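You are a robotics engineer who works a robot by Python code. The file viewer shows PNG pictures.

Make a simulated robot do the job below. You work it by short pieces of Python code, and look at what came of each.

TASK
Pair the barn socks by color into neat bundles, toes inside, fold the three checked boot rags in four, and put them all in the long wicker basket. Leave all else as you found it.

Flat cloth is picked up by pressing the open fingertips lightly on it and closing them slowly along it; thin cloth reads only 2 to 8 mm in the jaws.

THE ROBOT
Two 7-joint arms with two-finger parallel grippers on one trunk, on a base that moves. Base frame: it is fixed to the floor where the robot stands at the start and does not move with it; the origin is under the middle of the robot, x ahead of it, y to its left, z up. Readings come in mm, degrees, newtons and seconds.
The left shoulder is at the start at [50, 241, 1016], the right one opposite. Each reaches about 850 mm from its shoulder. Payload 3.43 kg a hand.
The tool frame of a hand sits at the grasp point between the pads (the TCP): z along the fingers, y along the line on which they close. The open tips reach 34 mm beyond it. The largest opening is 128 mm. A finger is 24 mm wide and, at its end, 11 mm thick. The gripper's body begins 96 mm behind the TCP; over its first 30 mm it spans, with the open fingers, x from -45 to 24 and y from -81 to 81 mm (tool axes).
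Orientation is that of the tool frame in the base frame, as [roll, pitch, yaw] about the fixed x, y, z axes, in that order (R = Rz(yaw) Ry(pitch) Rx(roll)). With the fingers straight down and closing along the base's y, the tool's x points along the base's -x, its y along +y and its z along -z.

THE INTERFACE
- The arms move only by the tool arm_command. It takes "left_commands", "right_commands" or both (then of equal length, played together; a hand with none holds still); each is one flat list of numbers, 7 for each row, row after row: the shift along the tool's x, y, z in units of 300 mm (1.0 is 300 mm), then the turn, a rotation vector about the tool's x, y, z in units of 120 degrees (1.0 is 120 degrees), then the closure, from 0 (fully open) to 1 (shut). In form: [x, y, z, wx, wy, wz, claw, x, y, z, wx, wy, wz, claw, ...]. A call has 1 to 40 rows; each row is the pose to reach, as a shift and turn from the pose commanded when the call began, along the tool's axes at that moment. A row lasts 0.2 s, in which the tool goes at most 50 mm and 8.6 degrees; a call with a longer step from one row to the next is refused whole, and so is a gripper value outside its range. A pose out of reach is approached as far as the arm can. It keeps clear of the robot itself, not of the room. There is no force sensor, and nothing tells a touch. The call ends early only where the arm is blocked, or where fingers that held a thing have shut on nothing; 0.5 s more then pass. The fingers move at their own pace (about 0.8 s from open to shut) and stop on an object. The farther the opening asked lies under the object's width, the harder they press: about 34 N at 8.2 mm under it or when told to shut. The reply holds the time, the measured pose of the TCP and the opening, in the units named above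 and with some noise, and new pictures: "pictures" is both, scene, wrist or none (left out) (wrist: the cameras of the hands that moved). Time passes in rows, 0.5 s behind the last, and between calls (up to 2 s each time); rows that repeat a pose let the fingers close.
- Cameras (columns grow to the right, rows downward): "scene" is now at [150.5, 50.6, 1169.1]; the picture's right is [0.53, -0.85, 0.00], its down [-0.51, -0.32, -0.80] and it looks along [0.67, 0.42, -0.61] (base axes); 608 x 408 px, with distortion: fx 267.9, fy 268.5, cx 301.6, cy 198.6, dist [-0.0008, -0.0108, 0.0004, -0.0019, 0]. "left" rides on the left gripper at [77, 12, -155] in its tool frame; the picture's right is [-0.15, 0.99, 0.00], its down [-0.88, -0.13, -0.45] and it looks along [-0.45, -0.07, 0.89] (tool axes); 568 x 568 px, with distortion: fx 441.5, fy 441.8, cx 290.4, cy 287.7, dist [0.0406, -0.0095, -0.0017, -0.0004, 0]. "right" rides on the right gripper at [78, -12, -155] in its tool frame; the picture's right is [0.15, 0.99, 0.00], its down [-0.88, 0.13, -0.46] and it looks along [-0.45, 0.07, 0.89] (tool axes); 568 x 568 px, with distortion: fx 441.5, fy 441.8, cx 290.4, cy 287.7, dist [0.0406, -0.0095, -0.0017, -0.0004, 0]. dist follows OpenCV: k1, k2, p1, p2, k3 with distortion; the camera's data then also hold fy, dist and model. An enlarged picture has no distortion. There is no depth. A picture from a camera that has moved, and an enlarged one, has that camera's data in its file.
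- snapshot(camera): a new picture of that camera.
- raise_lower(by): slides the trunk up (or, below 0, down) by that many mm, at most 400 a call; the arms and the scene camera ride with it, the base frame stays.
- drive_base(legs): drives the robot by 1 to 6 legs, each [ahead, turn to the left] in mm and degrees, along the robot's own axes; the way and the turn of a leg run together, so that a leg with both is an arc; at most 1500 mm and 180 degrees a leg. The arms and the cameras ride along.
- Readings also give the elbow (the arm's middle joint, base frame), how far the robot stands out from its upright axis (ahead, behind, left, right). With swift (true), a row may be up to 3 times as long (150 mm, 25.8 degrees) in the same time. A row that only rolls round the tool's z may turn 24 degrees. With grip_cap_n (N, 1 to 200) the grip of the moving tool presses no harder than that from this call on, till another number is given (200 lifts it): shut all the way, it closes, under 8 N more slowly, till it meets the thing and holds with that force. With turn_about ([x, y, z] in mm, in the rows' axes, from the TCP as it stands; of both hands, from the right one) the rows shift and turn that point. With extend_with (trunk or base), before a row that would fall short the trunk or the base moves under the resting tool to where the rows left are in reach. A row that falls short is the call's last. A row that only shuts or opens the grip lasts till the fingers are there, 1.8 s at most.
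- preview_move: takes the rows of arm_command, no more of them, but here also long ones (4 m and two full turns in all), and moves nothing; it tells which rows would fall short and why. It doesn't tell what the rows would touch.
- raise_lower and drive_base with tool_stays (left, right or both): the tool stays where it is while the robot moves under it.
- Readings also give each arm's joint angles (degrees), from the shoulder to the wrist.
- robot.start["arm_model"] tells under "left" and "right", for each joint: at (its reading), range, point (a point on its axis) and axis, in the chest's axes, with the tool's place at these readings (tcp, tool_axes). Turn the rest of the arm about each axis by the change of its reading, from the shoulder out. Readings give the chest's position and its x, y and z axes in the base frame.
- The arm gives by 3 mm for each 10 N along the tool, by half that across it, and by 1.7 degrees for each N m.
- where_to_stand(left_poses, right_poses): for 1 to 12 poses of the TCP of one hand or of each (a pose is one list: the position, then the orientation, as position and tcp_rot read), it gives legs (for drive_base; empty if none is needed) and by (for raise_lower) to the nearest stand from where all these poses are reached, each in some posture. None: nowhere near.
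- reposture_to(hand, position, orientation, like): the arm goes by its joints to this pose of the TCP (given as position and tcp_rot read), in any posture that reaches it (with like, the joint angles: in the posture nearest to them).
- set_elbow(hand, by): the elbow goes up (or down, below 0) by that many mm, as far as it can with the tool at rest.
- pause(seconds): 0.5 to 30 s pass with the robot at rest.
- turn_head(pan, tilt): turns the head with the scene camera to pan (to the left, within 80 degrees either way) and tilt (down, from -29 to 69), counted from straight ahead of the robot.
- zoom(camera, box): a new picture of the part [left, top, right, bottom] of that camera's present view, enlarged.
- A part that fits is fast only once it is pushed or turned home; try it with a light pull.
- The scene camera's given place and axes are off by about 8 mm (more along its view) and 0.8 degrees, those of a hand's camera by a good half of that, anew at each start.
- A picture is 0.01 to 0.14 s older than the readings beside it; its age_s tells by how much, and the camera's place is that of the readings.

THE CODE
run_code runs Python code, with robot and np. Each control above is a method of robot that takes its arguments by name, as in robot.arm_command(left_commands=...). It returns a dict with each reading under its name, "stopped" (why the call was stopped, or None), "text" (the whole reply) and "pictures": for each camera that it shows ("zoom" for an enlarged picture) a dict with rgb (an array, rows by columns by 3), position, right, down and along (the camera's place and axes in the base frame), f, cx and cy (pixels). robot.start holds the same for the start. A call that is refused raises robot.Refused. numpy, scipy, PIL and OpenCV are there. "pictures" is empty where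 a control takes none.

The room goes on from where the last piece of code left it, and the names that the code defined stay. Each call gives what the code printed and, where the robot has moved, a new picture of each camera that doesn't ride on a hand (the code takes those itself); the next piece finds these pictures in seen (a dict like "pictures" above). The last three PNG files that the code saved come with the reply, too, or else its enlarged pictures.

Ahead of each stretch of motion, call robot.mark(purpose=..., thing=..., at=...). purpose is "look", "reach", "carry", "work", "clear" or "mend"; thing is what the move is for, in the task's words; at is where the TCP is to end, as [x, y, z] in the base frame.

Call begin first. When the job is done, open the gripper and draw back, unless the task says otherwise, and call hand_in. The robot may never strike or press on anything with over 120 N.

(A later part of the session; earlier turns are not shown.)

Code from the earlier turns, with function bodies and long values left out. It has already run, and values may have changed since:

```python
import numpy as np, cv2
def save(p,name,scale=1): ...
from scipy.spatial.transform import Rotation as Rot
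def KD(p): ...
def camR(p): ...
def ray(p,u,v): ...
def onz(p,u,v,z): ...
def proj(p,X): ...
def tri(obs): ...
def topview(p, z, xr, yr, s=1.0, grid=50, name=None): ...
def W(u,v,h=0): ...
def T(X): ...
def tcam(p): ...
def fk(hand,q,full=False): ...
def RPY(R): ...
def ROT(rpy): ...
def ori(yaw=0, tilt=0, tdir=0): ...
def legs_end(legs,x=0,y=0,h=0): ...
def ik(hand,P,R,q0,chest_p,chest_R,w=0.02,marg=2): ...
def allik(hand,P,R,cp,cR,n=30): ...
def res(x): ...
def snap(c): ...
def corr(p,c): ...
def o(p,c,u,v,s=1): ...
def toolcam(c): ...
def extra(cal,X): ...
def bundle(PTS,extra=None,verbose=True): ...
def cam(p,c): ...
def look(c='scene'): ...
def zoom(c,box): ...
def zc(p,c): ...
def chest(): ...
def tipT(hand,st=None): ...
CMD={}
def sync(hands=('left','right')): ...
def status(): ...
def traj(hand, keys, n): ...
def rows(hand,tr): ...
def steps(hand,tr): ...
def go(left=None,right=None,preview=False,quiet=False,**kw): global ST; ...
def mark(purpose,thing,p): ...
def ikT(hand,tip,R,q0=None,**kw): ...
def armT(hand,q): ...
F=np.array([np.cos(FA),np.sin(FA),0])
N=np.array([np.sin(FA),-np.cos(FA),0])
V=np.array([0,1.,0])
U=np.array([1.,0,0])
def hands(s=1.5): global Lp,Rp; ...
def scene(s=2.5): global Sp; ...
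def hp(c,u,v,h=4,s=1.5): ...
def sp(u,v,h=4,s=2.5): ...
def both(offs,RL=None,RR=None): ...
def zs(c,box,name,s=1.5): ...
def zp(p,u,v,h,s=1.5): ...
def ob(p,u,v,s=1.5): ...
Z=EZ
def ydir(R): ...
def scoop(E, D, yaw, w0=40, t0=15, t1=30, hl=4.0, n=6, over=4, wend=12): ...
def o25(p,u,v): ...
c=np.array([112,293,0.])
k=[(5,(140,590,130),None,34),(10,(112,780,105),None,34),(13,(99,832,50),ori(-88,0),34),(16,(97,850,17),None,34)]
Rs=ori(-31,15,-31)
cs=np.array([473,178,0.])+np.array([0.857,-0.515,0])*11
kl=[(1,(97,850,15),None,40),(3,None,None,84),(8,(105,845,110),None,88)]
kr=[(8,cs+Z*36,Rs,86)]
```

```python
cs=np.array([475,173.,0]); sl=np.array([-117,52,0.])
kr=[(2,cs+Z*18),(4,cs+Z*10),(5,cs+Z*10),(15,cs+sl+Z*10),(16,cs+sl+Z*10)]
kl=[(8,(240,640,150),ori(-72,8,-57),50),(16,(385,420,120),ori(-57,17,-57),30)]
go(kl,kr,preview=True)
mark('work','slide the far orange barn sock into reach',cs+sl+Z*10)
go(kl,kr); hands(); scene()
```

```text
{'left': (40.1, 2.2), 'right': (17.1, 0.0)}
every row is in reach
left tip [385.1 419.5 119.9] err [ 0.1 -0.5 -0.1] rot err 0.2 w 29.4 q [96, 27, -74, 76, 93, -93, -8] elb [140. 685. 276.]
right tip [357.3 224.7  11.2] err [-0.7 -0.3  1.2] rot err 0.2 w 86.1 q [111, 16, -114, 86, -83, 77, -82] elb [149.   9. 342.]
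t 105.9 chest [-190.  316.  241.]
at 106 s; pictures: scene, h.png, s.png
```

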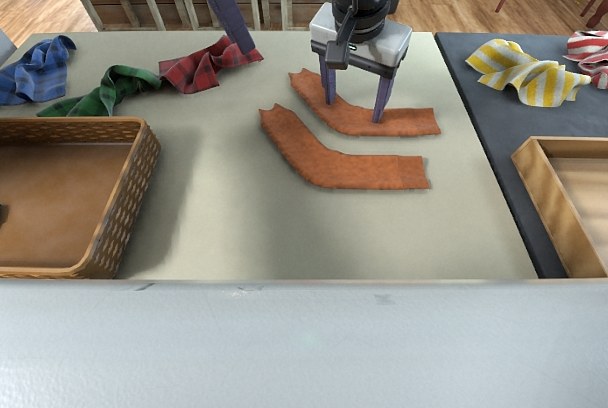

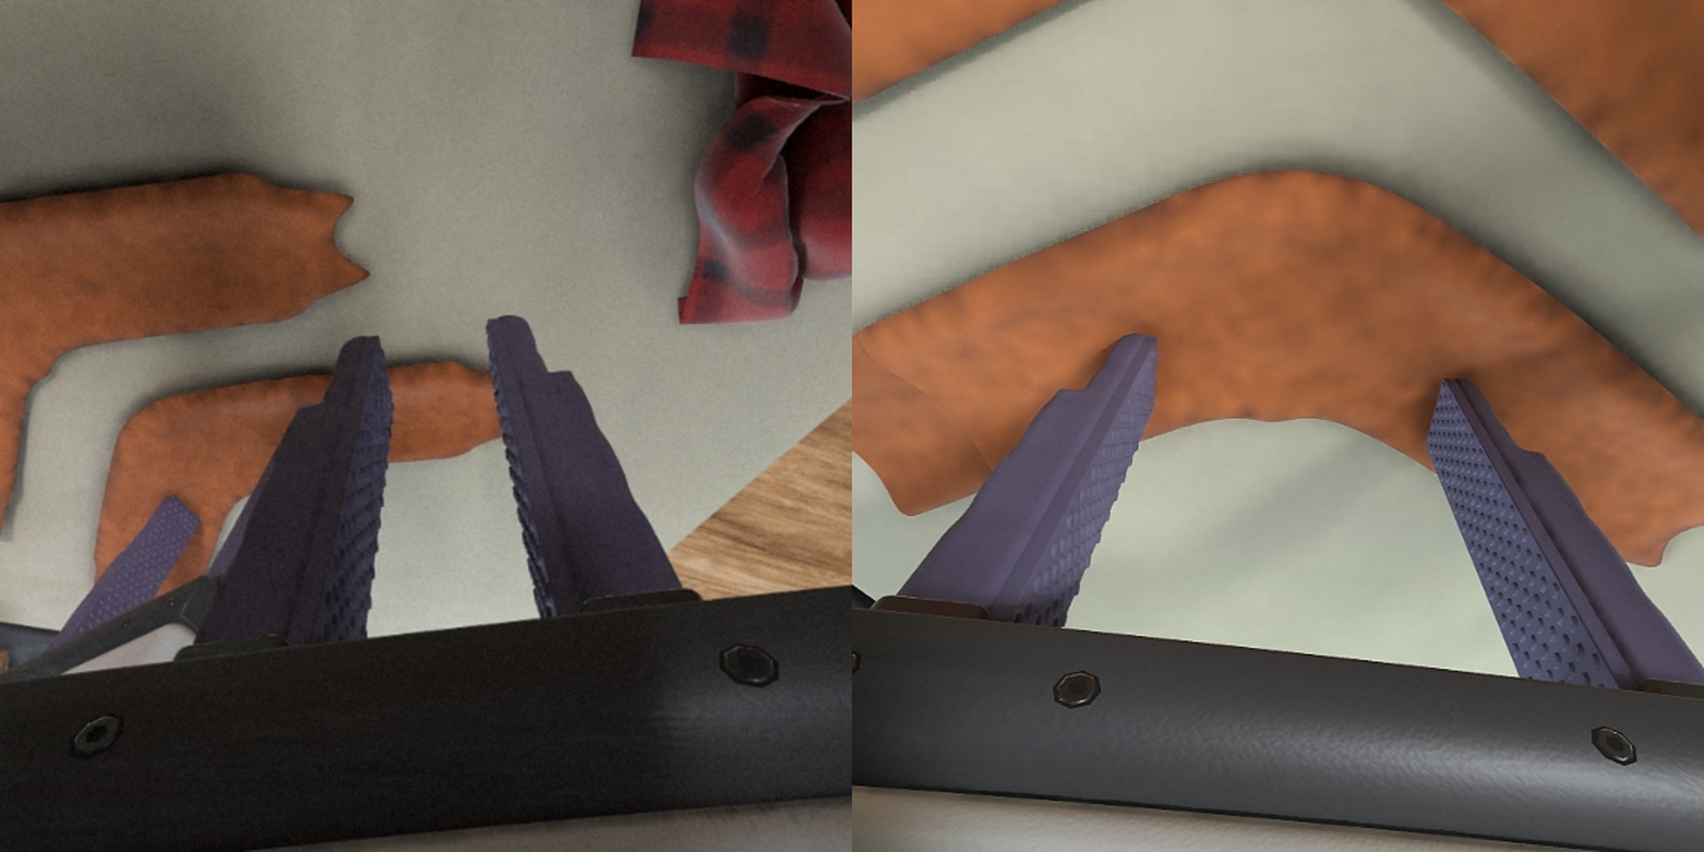

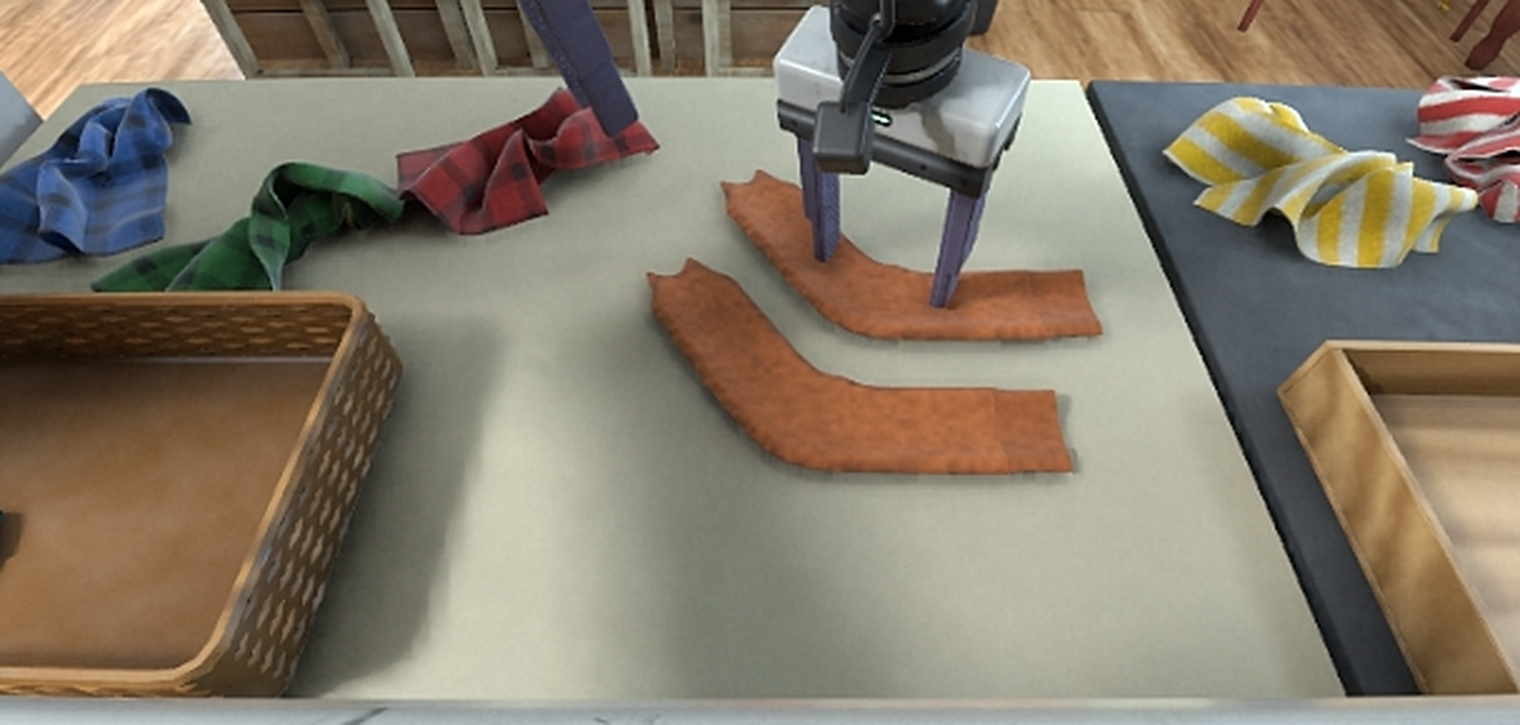

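```python
ta=sp(721,181,8); tb=sp(757,169,8); ca=sp(1102,334,11); cb=sp(1083,270,15)
ta2=hp('left',353,198,8); tb2=hp('left',370,274,8); nt2=hp('left',334,236,8); print(ta,tb,ca,cb,ta2,tb2,nt2,sp(647,273,8),sp(690,259,8),sp(1071,471,11),sp(1056,391,16))
def scoop(E,D,yaw,w0=40,t0=15,t1=30,hl=5.,n=6,over=4,wend=12,lat=0,lead=0):
    # D outward. lat: extra lean about the closing line, fingers pointing away from the hand camera's side
    td=np.degrees(np.arctan2(-D[1],-D[0])); out=[]
    s_in=over-w0*np.cos(np.radians(t0)); d_=np.array([np.cos(np.radians(yaw)),np.sin(np.radians(yaw)),0])
    for i,(w,t) in enumerate(zip(np.linspace(w0,wend,n+1),np.linspace(t0,t1,n+1))):
        tr_=np.radians(t); h=hl+(w/2+8)*np.sin(tr_)+11*abs(np.sin(np.radians(lat)))
        R=ori(yaw,t,td)@Rot.from_euler('y',-lat,degrees=True).as_matrix()
        out.append((E+D*(s_in+w/2*np.cos(tr_)-(lead if i else 0))+Z*h+d_*(5*np.sign(lat) if lat else 0),R,w))
    return out
print(np.abs(scoop(np.zeros(3),F,-57,t0=0,lat=15)[0][1]-ori(-57,15,-57)).max())
Et=(ta+tb)/2-F*11; Et[2]=0; Ec=(ca+cb)/2+V*2; Ec[2]=0
sl_=scoop(Et,F,-57,w0=30,t0=3,t1=9,hl=4.5,n=3,over=3,lat=12,lead=2); sr_=scoop(Ec,-V,0,w0=28,t0=3,t1=9,hl=4.5,n=3,over=3,lead=2)
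kl=[(4,None,None,30),(11,sl_[0][0]+Z*26,sl_[0][1],30)]
kr=[(2,CMD['right'][0]+Z*28,None,80),(7,(335,125,55),ori(-8,4,-10),36),(11,sr_[0][0]+Z*26,sr_[0][1],28)]
go(kl,kr,preview=True)
mark('reach','far orange barn sock',kl[-1][1])
go(kl,kr); hands()
```

```text
[471.9 352.5   8. ] [488.9 321.7   8. ] [292.7  73.3  11. ] [354.6  73.4  15. ] [359.7 405.8   8. ] [378.5 376.1   8. ] [358.1 386.9   8. ] [357.4 405.8   8. ] [373.4 373.6   8. ] [175.8 123.1  11. ] [235.9 121.   16. ]
1.1102230246251565e-16
{'left': (29.7, 0.8), 'right': (26.1, 5.1)}
left hand would fall short: row 11 (row 11: the arm is stretched; short by 6.0 mm and 0.0 degrees; no clear posture reaches the last pose from here; it does with the base 100.0 mm ahead and 0.0 to the left; it does with the tool turned by [0.0, -15.0, 3.0] degrees about the base axes; with extend_with the robot looks for a place from which the rows are in reach)
left tip [460.5 324.1  36.7] err [-3.3  3.7  2.8] rot err 0.5 w 29.4 q [95, -13, -78, 9, 90, -88, -35] elb [155. 471. 271.]
right tip [323.2  86.2  31.3] err [-0.5 -0.1 -0.3] rot err 0.2 w 27.7 q [110, 43, -109, 89, -73, 84, -137] elb [  92. -119.  319.]
t 108.6 chest [-190.  317.  242.]
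at 109 s; pictures: scene, h.png
```

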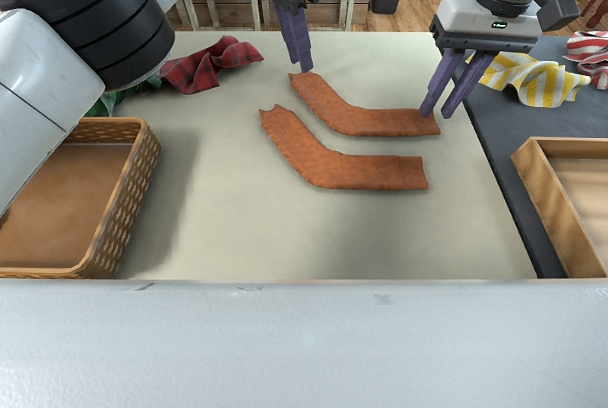

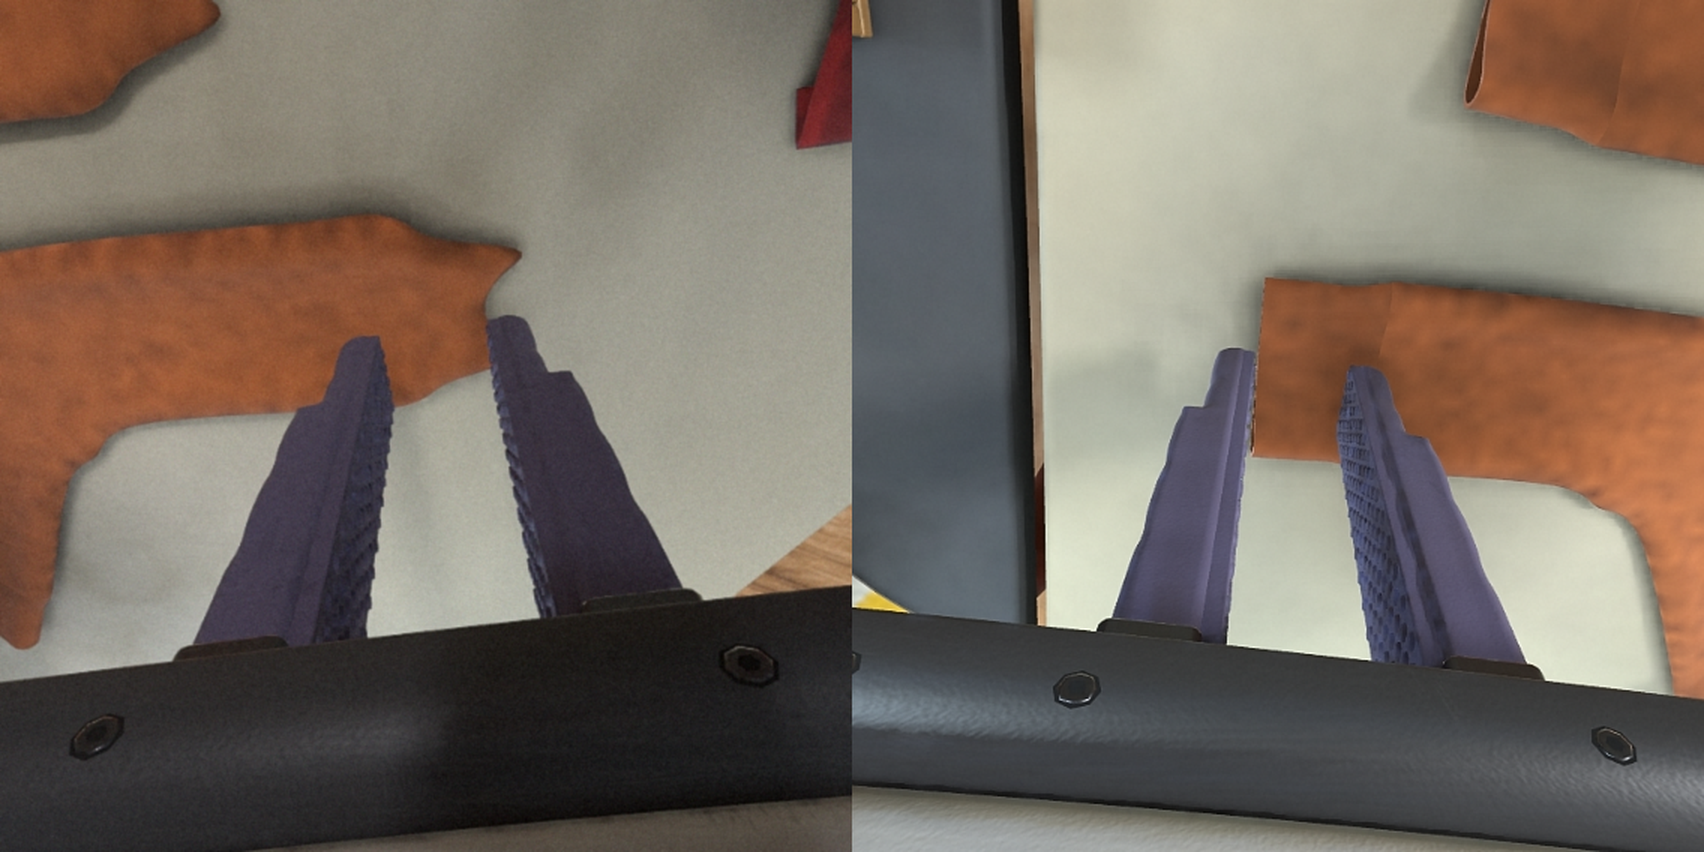

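```python
def gop(left=None,right=None,**kw):
    K={h:k for h,k in (('left',left),('right',right)) if k}
    n=int(max(k[-1][0] for k in K.values())); tr={h:traj(h,k,n) for h,k in K.items()}
    sp_={h:steps(h,tr[h]) for h in K}
    if any(a>49.5 or b>8.5 for a,b in sp_.values()) and not kw.get('swift'): raise RuntimeError('steps too long %s'%sp_)
    r=robot.preview_move(**{h+'_commands':[round(float(x),5) for x in rows(h,tr[h]).ravel()] for h in K})
    if 'every row is in reach' not in r['text']: raise RuntimeError(r['text'])
    return go(left,right,**kw)
nt=hp('left',485,305,8); ha=hp('left',522,254,8); ca=hp('right',1266,278,11); cb=hp('right',1254,457,14); print(nt,ha,ca,cb,Et,Ec)
sync(('left',))
Et=nt.copy(); Et[2]=0; Ec=(ca+cb)/2+V*1; Ec[2]=0
sl_=scoop(Et,F,-57,w0=30,t0=3,t1=8,hl=4.5,n=3,over=3,lat=19,lead=2); sr_=scoop(Ec,-V,0,w0=28,t0=3,t1=9,hl=4.5,n=3,over=3,lead=2)
mark('reach','far orange barn sock',sl_[0][0])
gop([(3,sl_[0][0]+Z*12,sl_[0][1],30)],[(3,sr_[0][0]+Z*12,sr_[0][1],28)])
```

```text
[472.2 333.5   8. ] [474.3 353.4   8. ] [294.2  73.   11. ] [356.7  76.8  14. ] [471.17 331.11   0.  ] [323.65  75.35   0.  ]
left tip [465.2 322.5  21.6] err [ 0.3 -0.3  0.3] rot err 0.2 w 29.4 q [90, 2, -78, 37, 90, -81, -23] elb [169. 551. 244.]
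right tip [325.   86.6  17.9] err [-0.5 -0.3  0.3] rot err 0.3 w 27.7 q [108, 43, -109, 89, -74, 82, -137] elb [  94. -119.  313.]
t 109.7 chest [-190.  316.  243.]
at 110 s; pictures: scene
```

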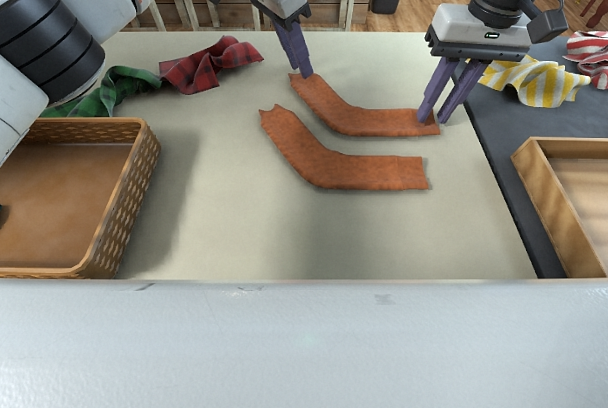

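```python
def scoopkeys(s,D,r0=0,hover=None,fin=4):
    k=[]; r=r0
    if hover: r+=2; k.append((r,s[0][0]+Z*hover,s[0][1],s[0][2]))
    r+=2; k.append((r,)+s[0]); r+=1; k.append((r,)+s[0])
    for x in s[1:]: r+=1; k.append((r,)+x)
    r+=1; k.append((r,s[-1][0]-D*fin,None,0)); r+=1; k.append((r,None,None,0))
    return k
mark('reach','far orange barn sock',sl_[-1][0])
gop(scoopkeys(sl_,F),scoopkeys(sr_,-V)); hands(); scene()
```

```text
left tip [452.5 314.1  12. ] err [ 0.2 -0.5  2. ] rot err 0.5 w 3.6 q [88, 1, -76, 35, 92, -82, -24] elb [169. 548. 236.]
right tip [325.3 100.5   8.1] err [-0.1 -0.4  1.5] rot err 0.4 w 4.0 q [105, 45, -107, 88, -72, 78, -139] elb [  89. -128.  299.]
t 111.9 chest [-190.  317.  243.]
at 112 s; pictures: scene, h.png, s.png
```

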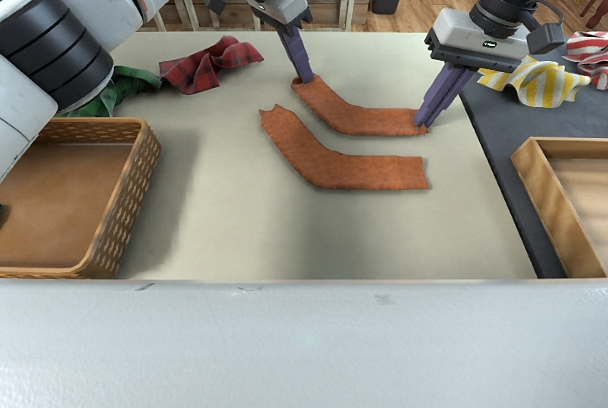

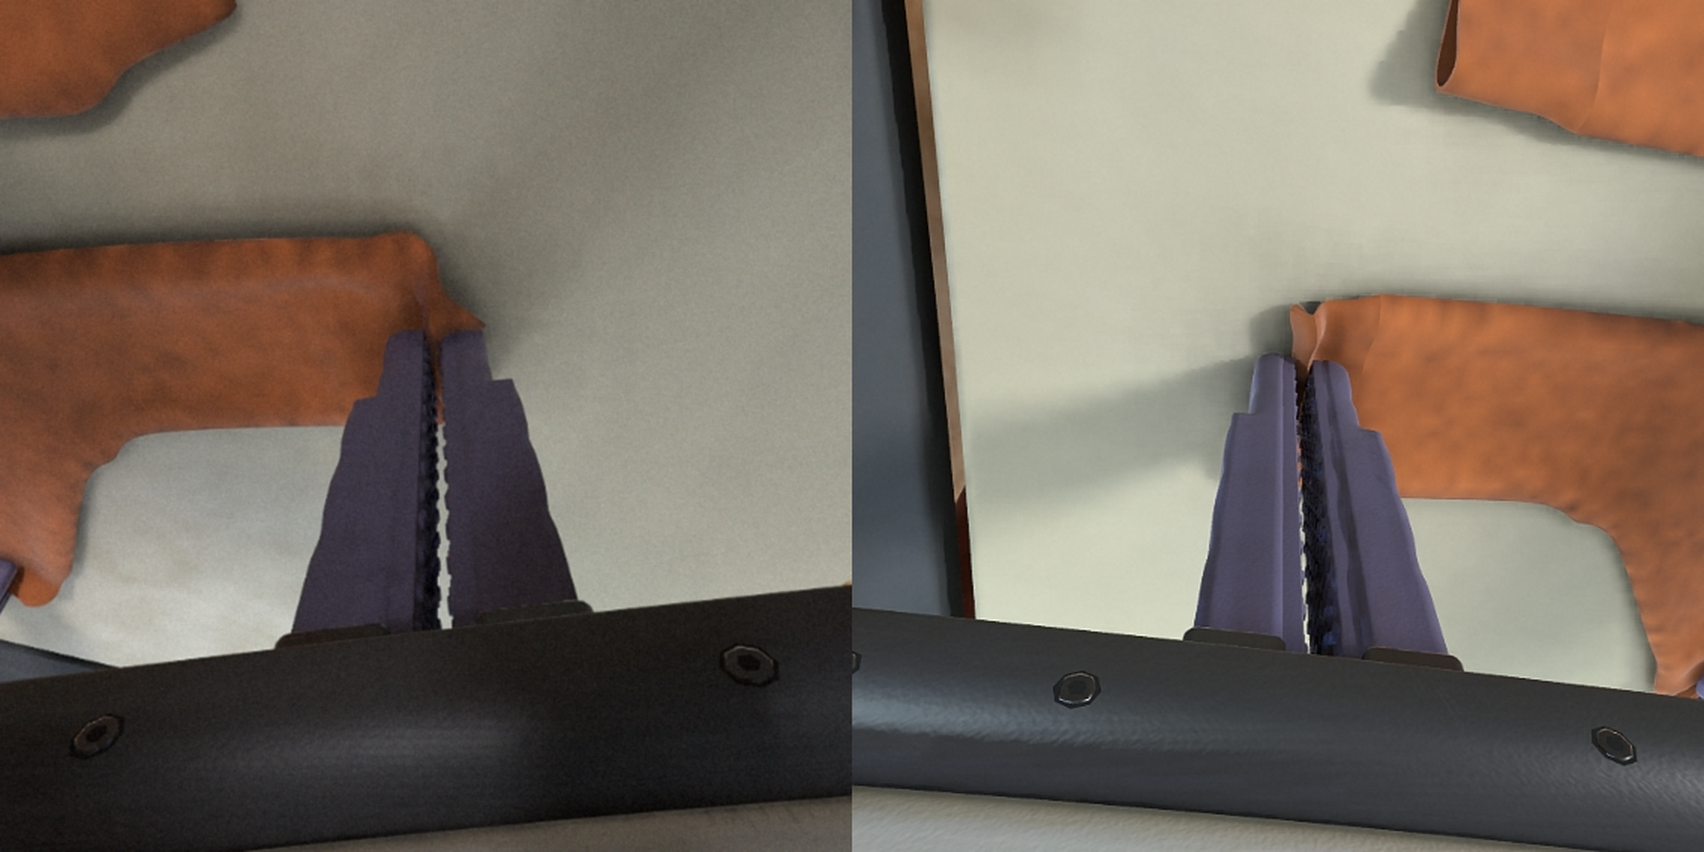

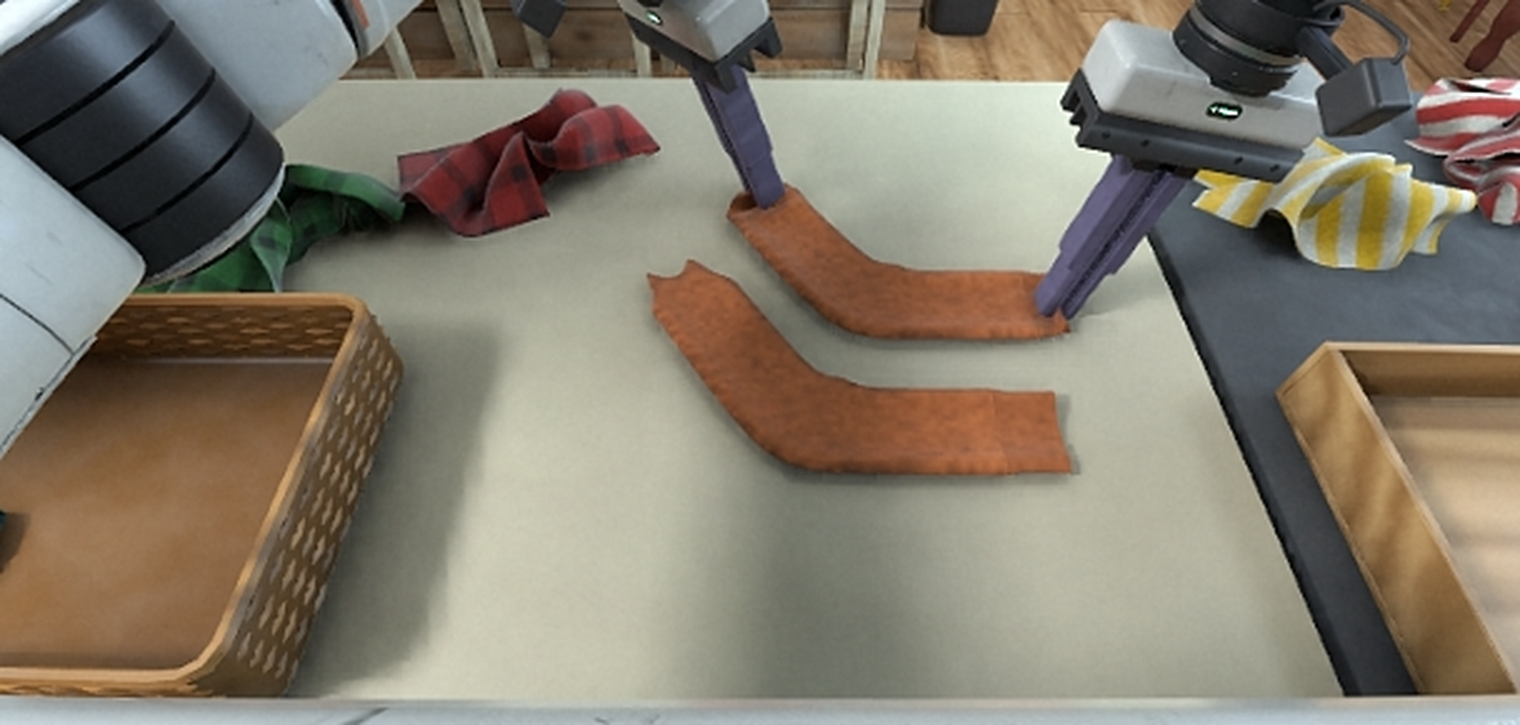

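```python
OFF=np.array([-116.5,51,0.]); pL=CMD['left'][0].copy(); pR=CMD['right'][0].copy(); pL[2]=pR[2]=0
kl,kr=both([(4,[-12,5,72]),(8,OFF*0.75+[0,0,104]),(11,OFF+[-27,12,84]),(14,OFF+[-18,8,48])])
mark('carry','orange barn sock onto its mate',kl[-1][1])
gop(kl,kr); hands(); scene()
```

```text
left tip [317.3 372.7  50.6] err [-0.5 -0.9 -0.4] rot err 0.5 w 3.5 q [86, 31, -73, 92, 93, -86, 4] elb [133. 704. 228.]
right tip [190.9 159.6  47.3] err [-0.1 -0.3 -0.7] rot err 0.4 w 4.0 q [116, 51, -106, 120, -70, 77, -114] elb [  55. -151.  330.]
t 115.1 chest [-190.  316.  243.]
at 115 s; pictures: scene, h.png, s.png
```

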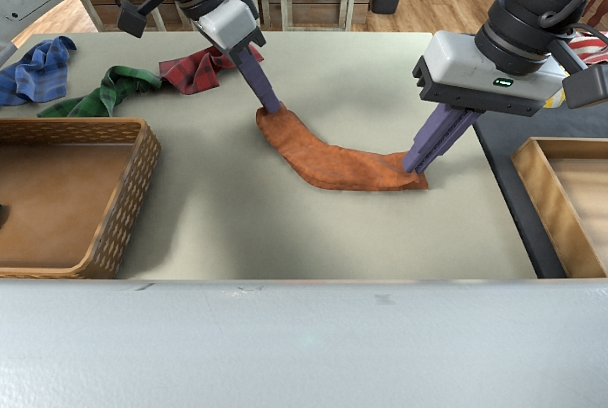

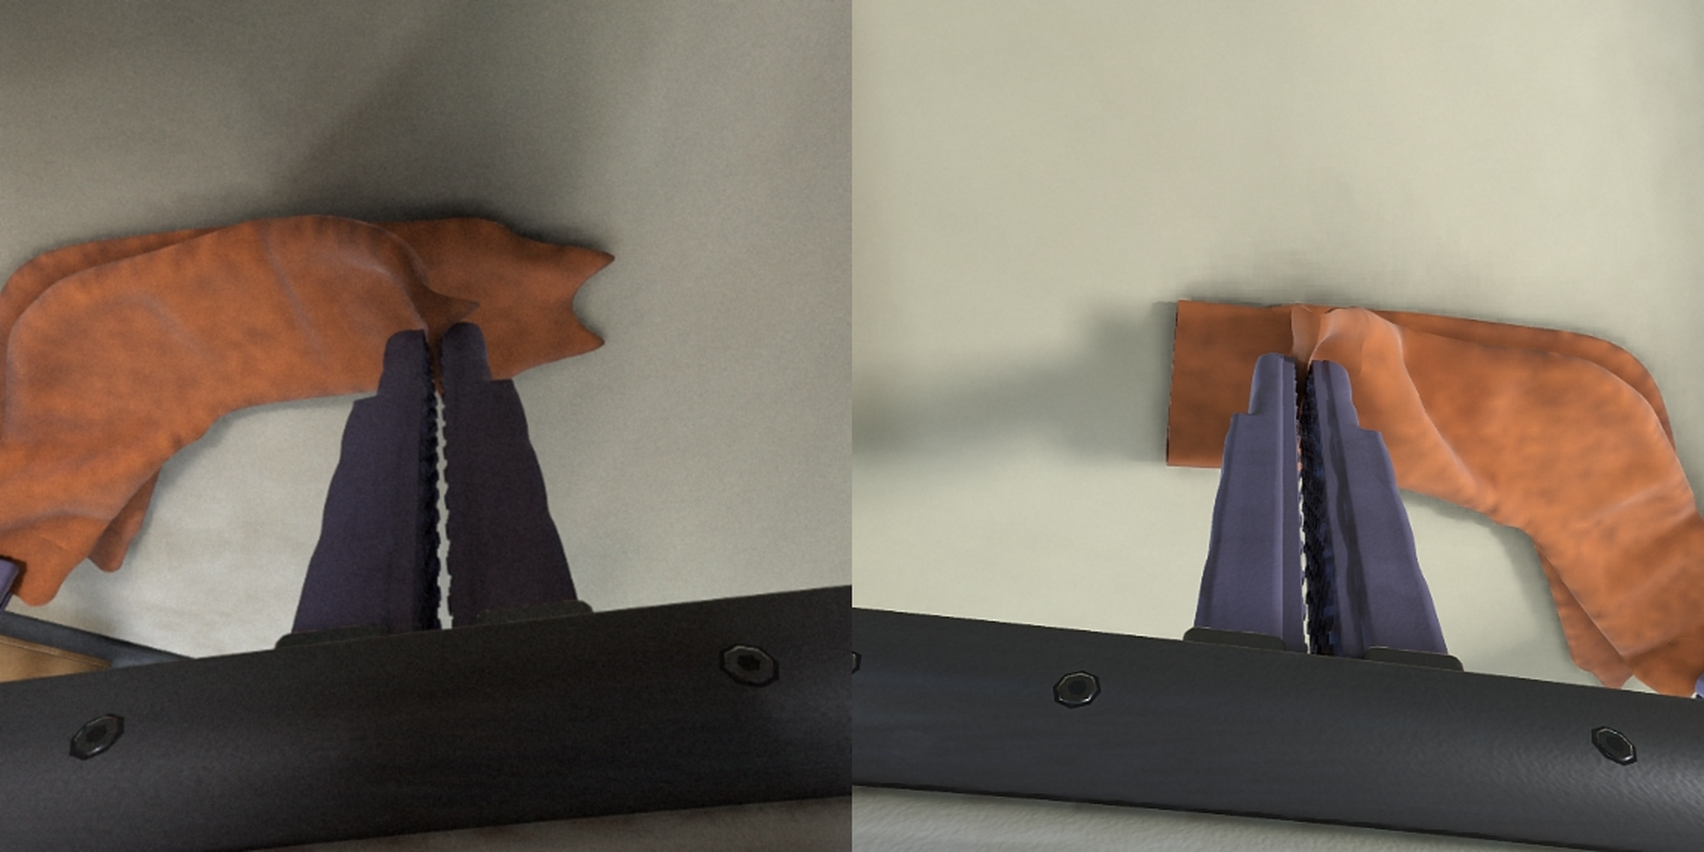

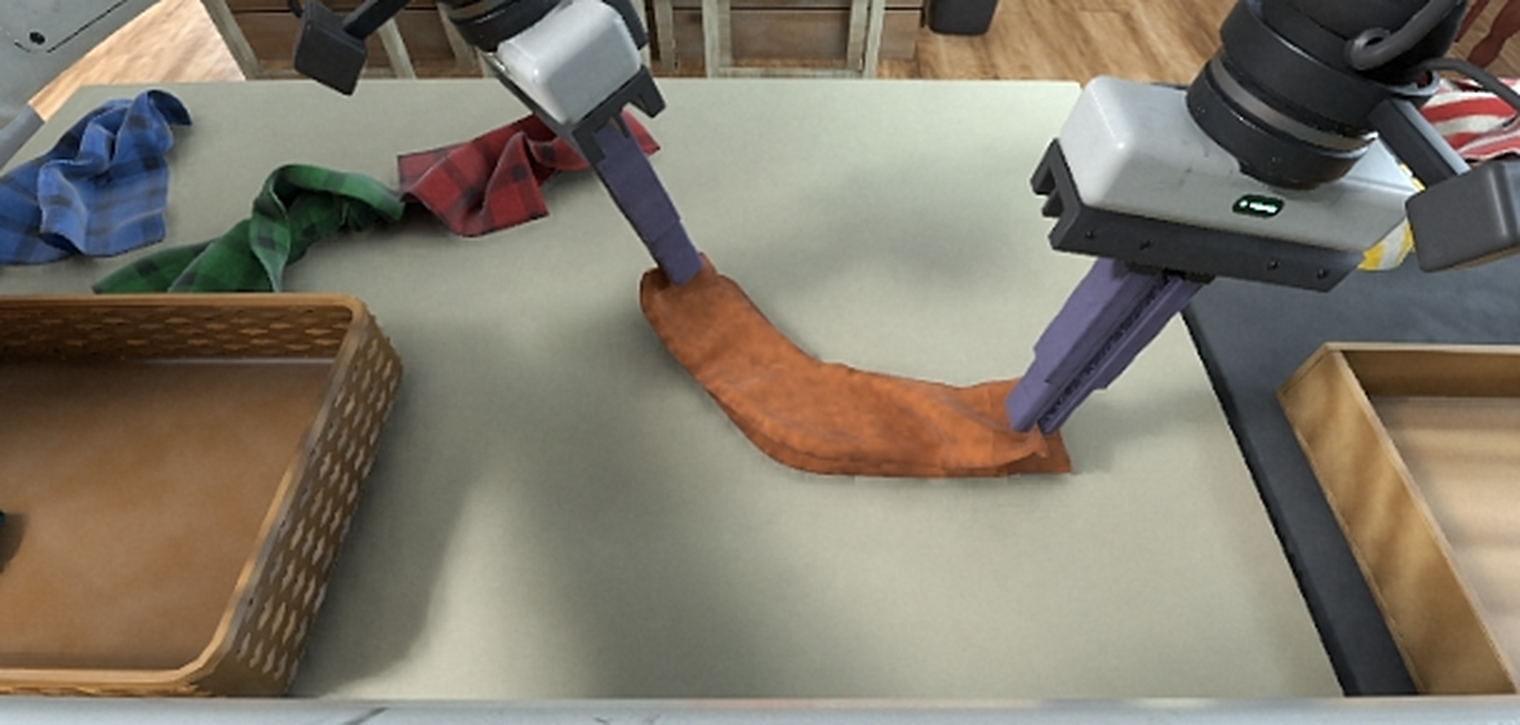

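```python
aL=pL+OFF+[-6,3,19]; aR=pR+OFF+[-5,2,16]
mark('clear','orange barn sock',aL+F*16+Z*30)
gop([(4,aL,None,0),(7,aL+F*14,None,36),(10,aL+F*18+Z*32,ori(-57,5,213),44)],[(4,aR,None,0),(7,aR-V*14,None,36),(10,aR-V*24+Z*40,None,40),(15,(215,30,110),ori(0,4,90),40)])
hands(); scene(); za=zs('scene',[240,85,445,205],'z1.png',2)
```

```text
left tip [344.8 377.8  50.9] err [-0.1 -0.6 -0.1] rot err 0.6 w 44.5 q [94, 13, -81, 65, 94, -101, -4] elb [164. 609. 266.]
right tip [215.1  29.3 110.4] err [ 0.1 -0.7  0.4] rot err 0.2 w 38.7 q [124, 63, -106, 110, -68, 96, -133] elb [  -3. -191.  327.]
t 118.5 chest [-190.  316.  243.]
at 119 s; pictures: scene, h.png, s.png, z1.png
```

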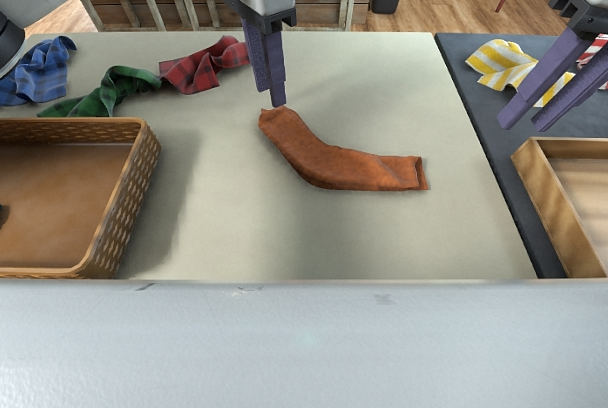

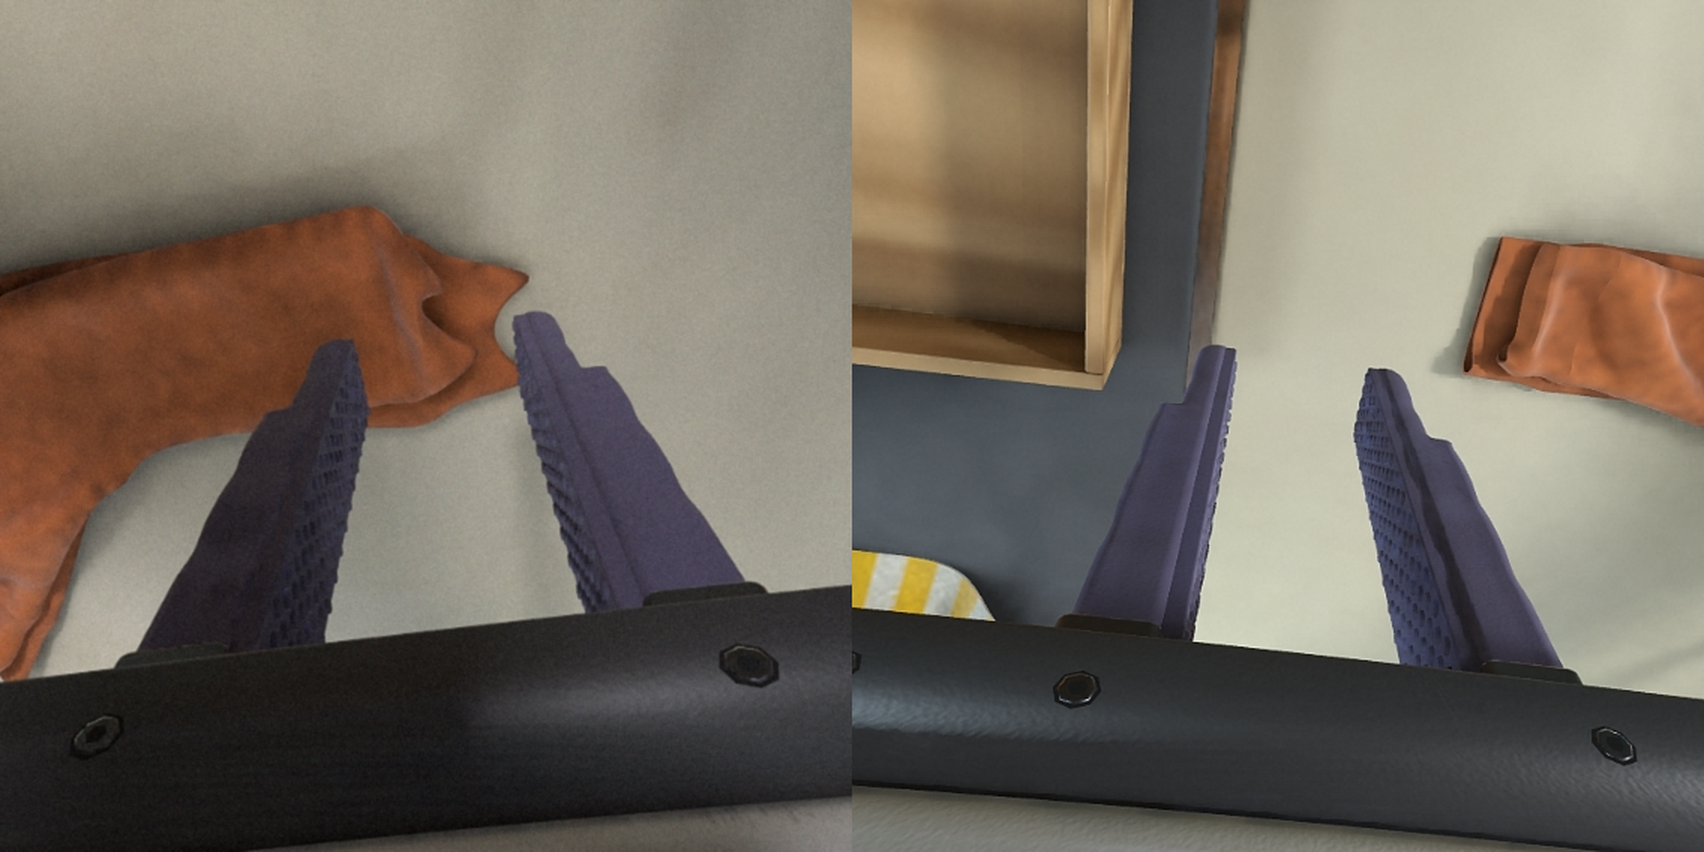

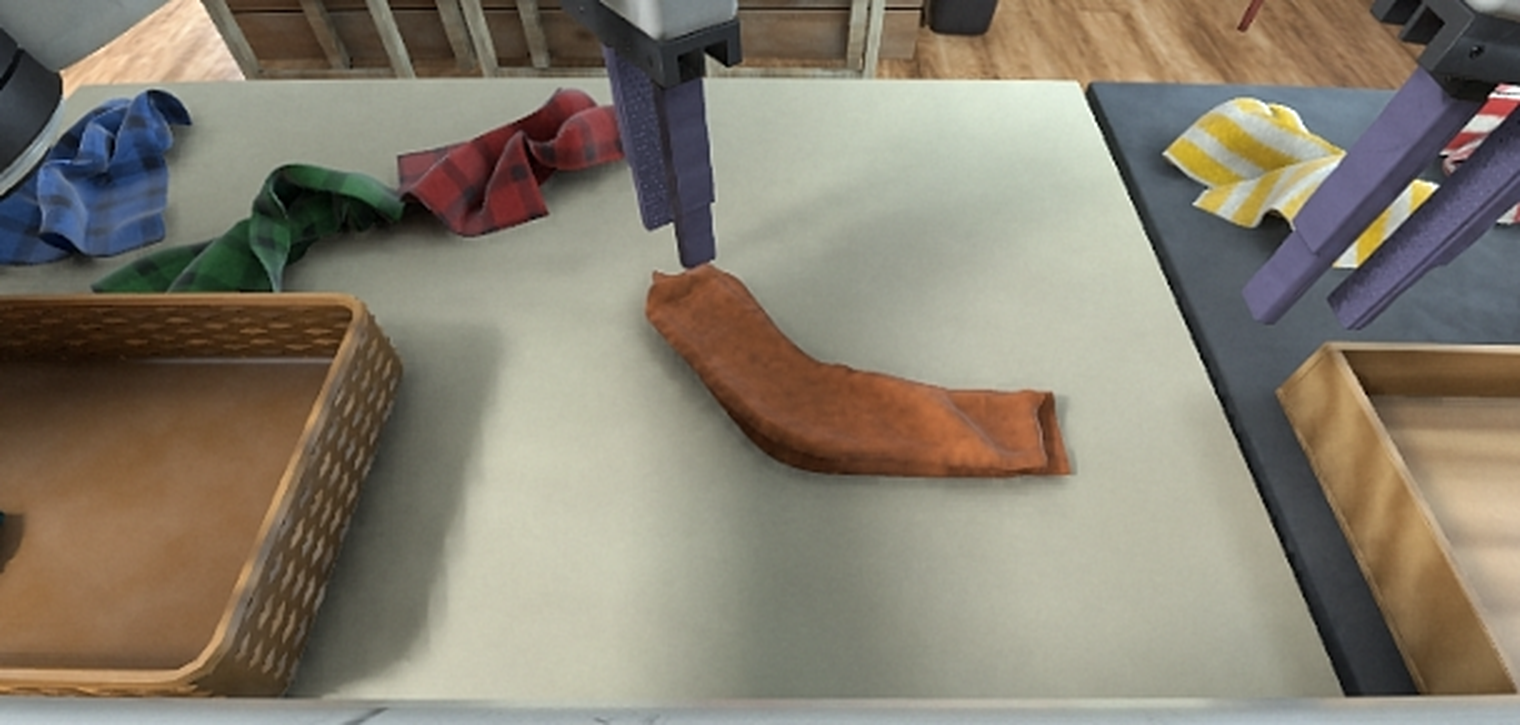

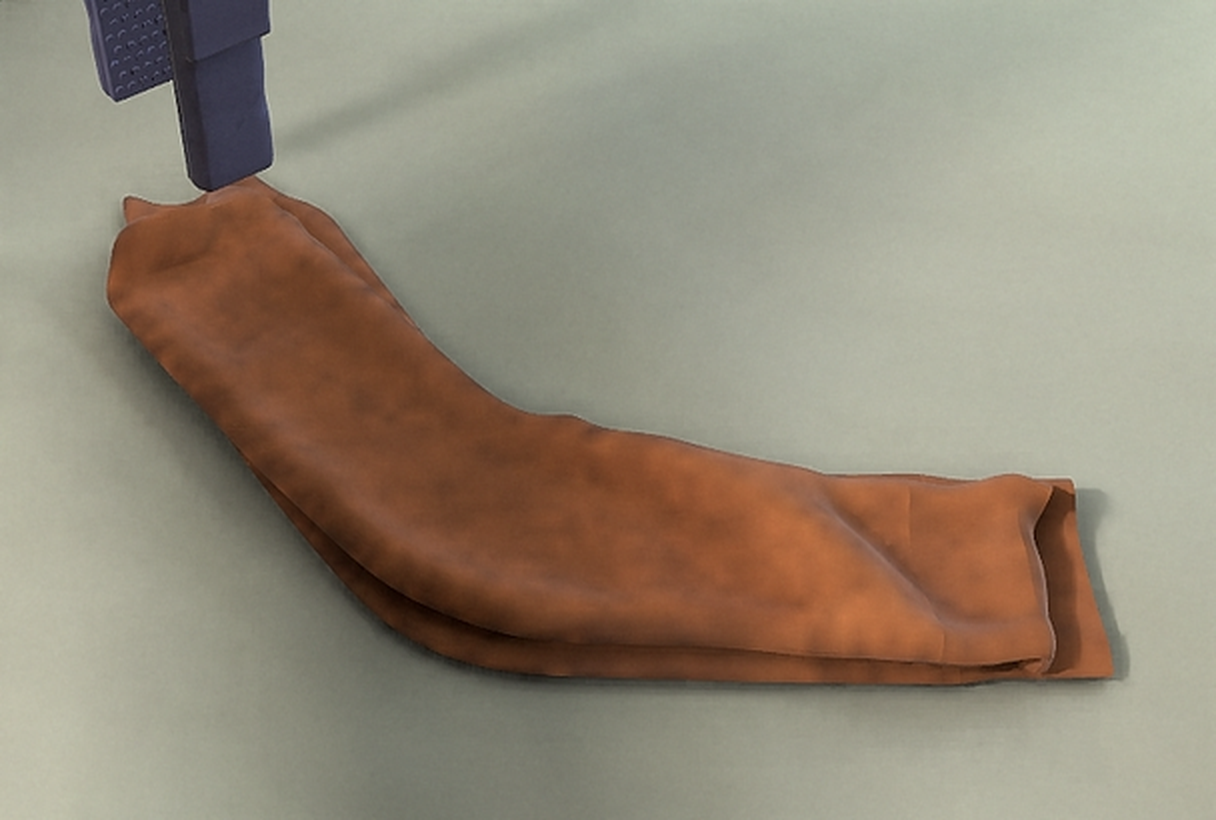

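```python
nt=hp('left',495,335,8); print(nt,hp('left',425,310,16),hp('left',528,277,8),hp('left',200,325,14),hp('left',200,335,14))
Et=nt.copy(); Et[2]=0; Et-=N*2
s_=scoop(Et,F,-57,w0=46,t0=4,t1=10,hl=4.5,n=5,over=3,lead=2)
mark('reach','toes of the orange barn socks',s_[-1][0])
gop(scoopkeys(s_,F,hover=14)); hands(); scene()
```

```text
[361.9 380.1   8. ] [336.  379.9  16. ] [362.4 402.7   8. ] [268.5 339.5  14. ] [269.5 336.   14. ]
left tip [325.7 357.7   9.7] err [ 0.9 -0.6  2.7] rot err 0.6 w 6.5 q [88, 12, -80, 66, 94, -98, -3] elb [166. 607. 236.]
right tip [214.6  29.7 110.2] err [-0.4 -0.3  0.2] rot err 0.1 w 38.7 q [124, 63, -106, 110, -68, 96, -133] elb [  -2. -190.  327.]
t 121.1 chest [-190.  316.  243.]
at 121 s; pictures: scene, h.png, s.png
```

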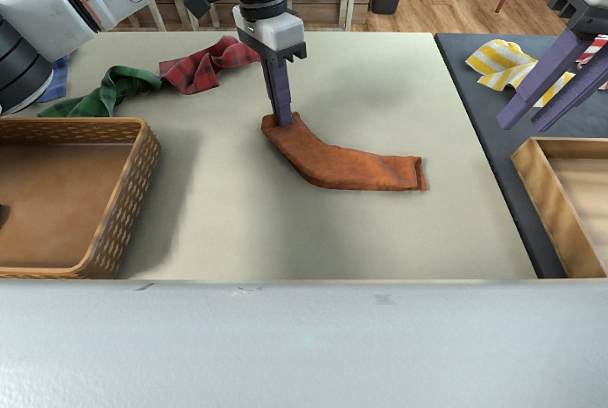

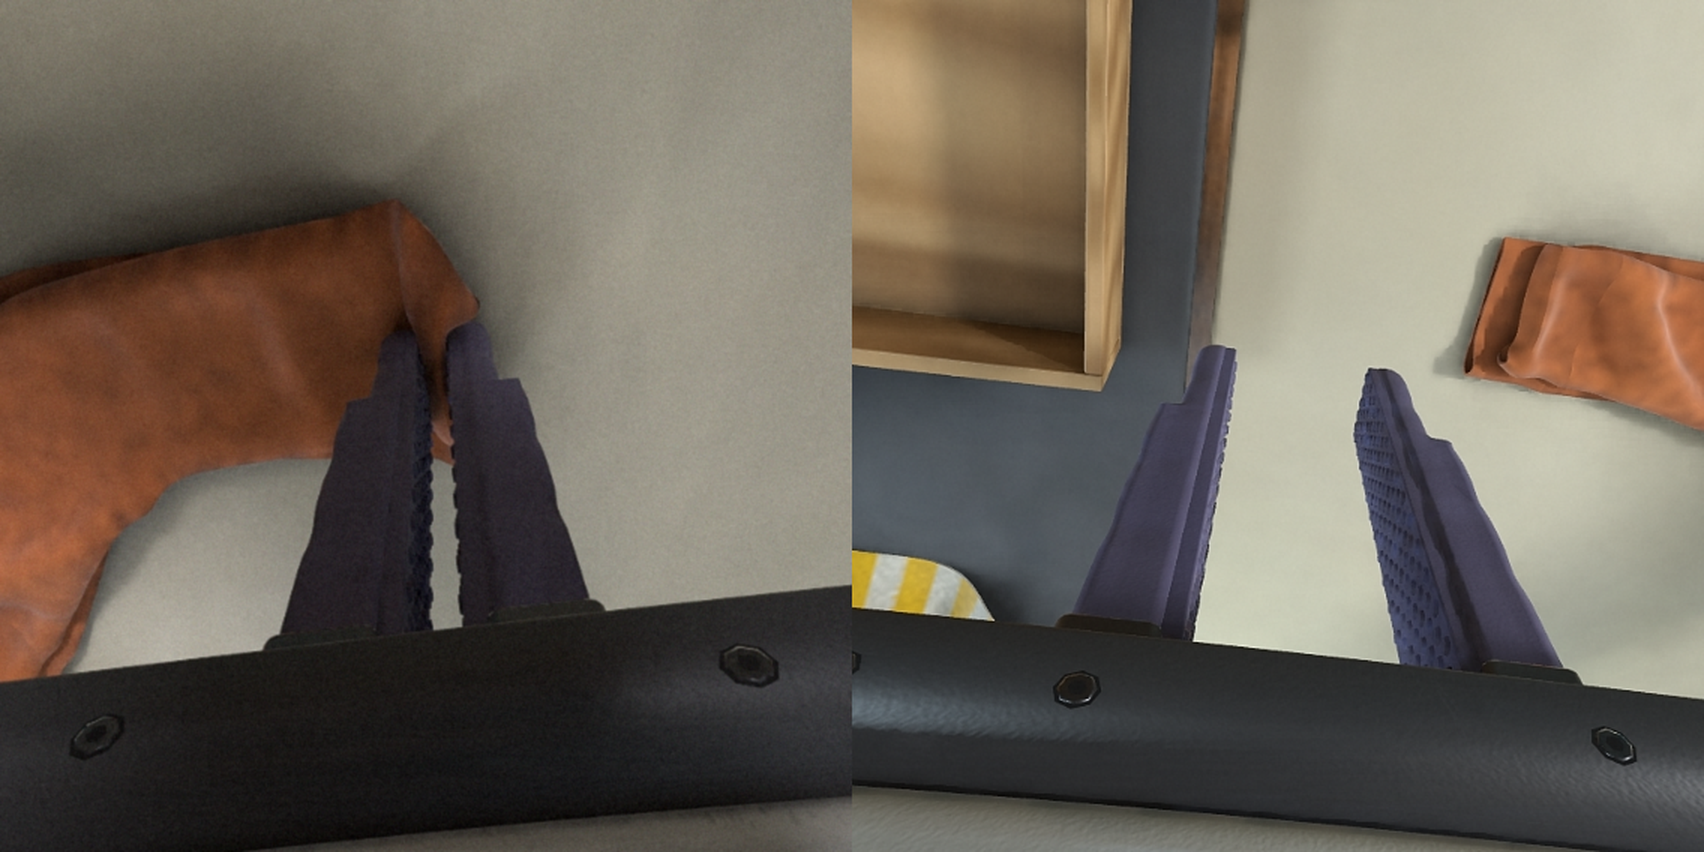

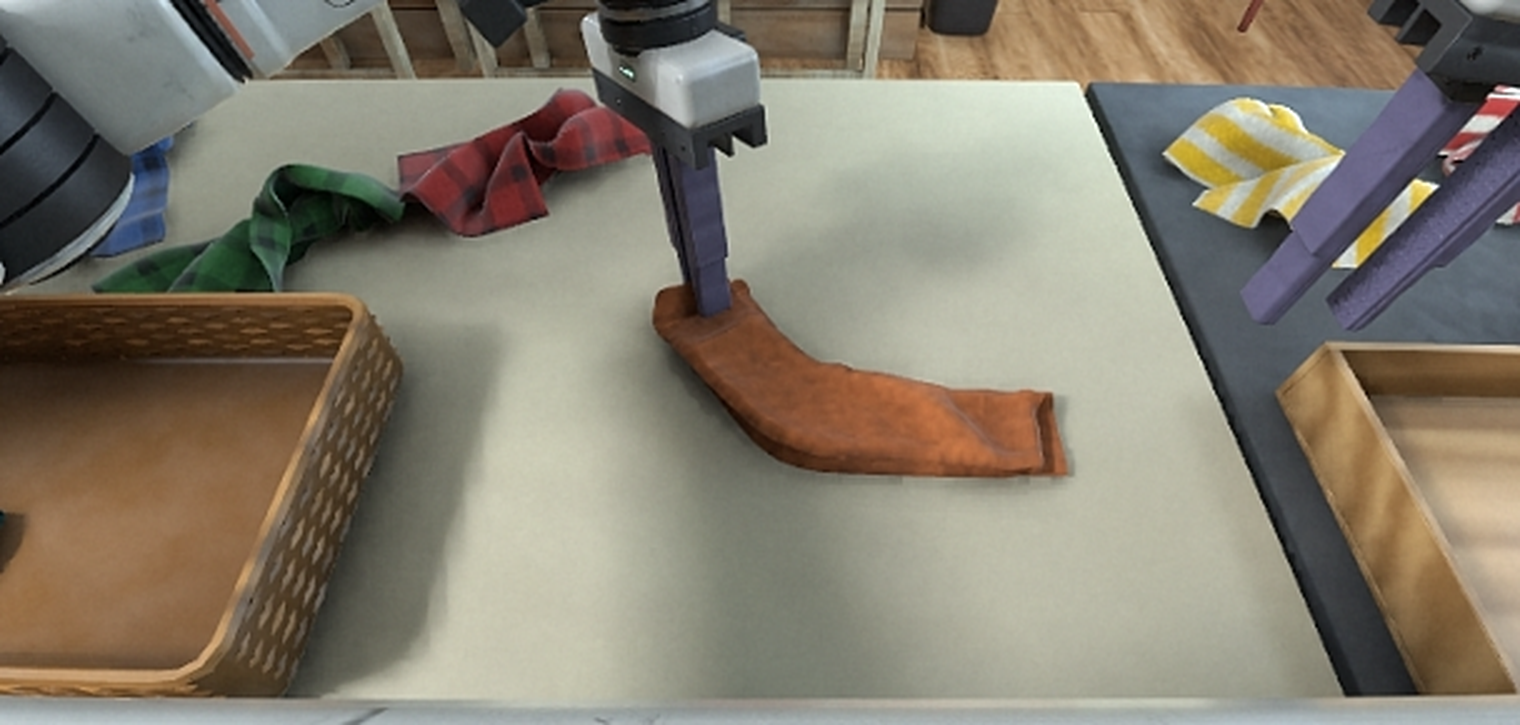

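```python
p0=np.array([325.7,357.7,0.])
k1=[(2,p0-F*6+Z*38,ori(-57,7,213)),(4,p0-F*25+Z*66,ori(-57,3,213)),(7,p0-F*62+Z*74,ori(-57,-5,213)),(10,p0-F*94+Z*52,ori(-57,-14,213)),(13,p0-F*106+Z*26,ori(-57,-20,213))]
mark('work','fold the toes of the orange socks in',k1[-1][1])
gop(k1)
E=p0-F*52
k=[(2,p0-F*108+Z*25,None,26),(4,p0-F*126+Z*28,ori(-57,-15,213),30),(6,p0-F*120+Z*58,ori(-57,-6,213),36),(10,E-F*8+Z*50,ori(-57,6,213),38)]
mark('reach','folded foot of the orange socks',k[-1][1])
gop(k); hands(); scene(); za=zs('scene',[260,115,380,205],'z1.png',1.6)
```

```text
left tip [237.2 298.9  25.7] err [ 0.4 -1.1 -0.3] rot err 0.4 w 4.7 q [98, 1, -90, 97, 81, -101, 37] elb [166. 548. 283.]
right tip [214.8  29.8 110.1] err [-0.2 -0.2  0.1] rot err 0.2 w 38.7 q [124, 63, -106, 110, -68, 96, -133] elb [  -2. -190.  328.]
t 124.2 chest [-190.  316.  243.]
left tip [275.7 324.3  49.8] err [ 0.3 -0.7 -0.2] rot err 0.4 w 38.7 q [92, 11, -79, 78, 96, -101, 11] elb [166. 602. 259.]
right tip [214.8  29.8 110.1] err [-0.2 -0.2  0.1] rot err 0.2 w 38.7 q [124, 63, -106, 110, -68, 96, -133] elb [  -2. -190.  328.]
t 127.1 chest [-190.  316.  243.]
at 127 s; pictures: scene, h.png, s.png, z1.png
```

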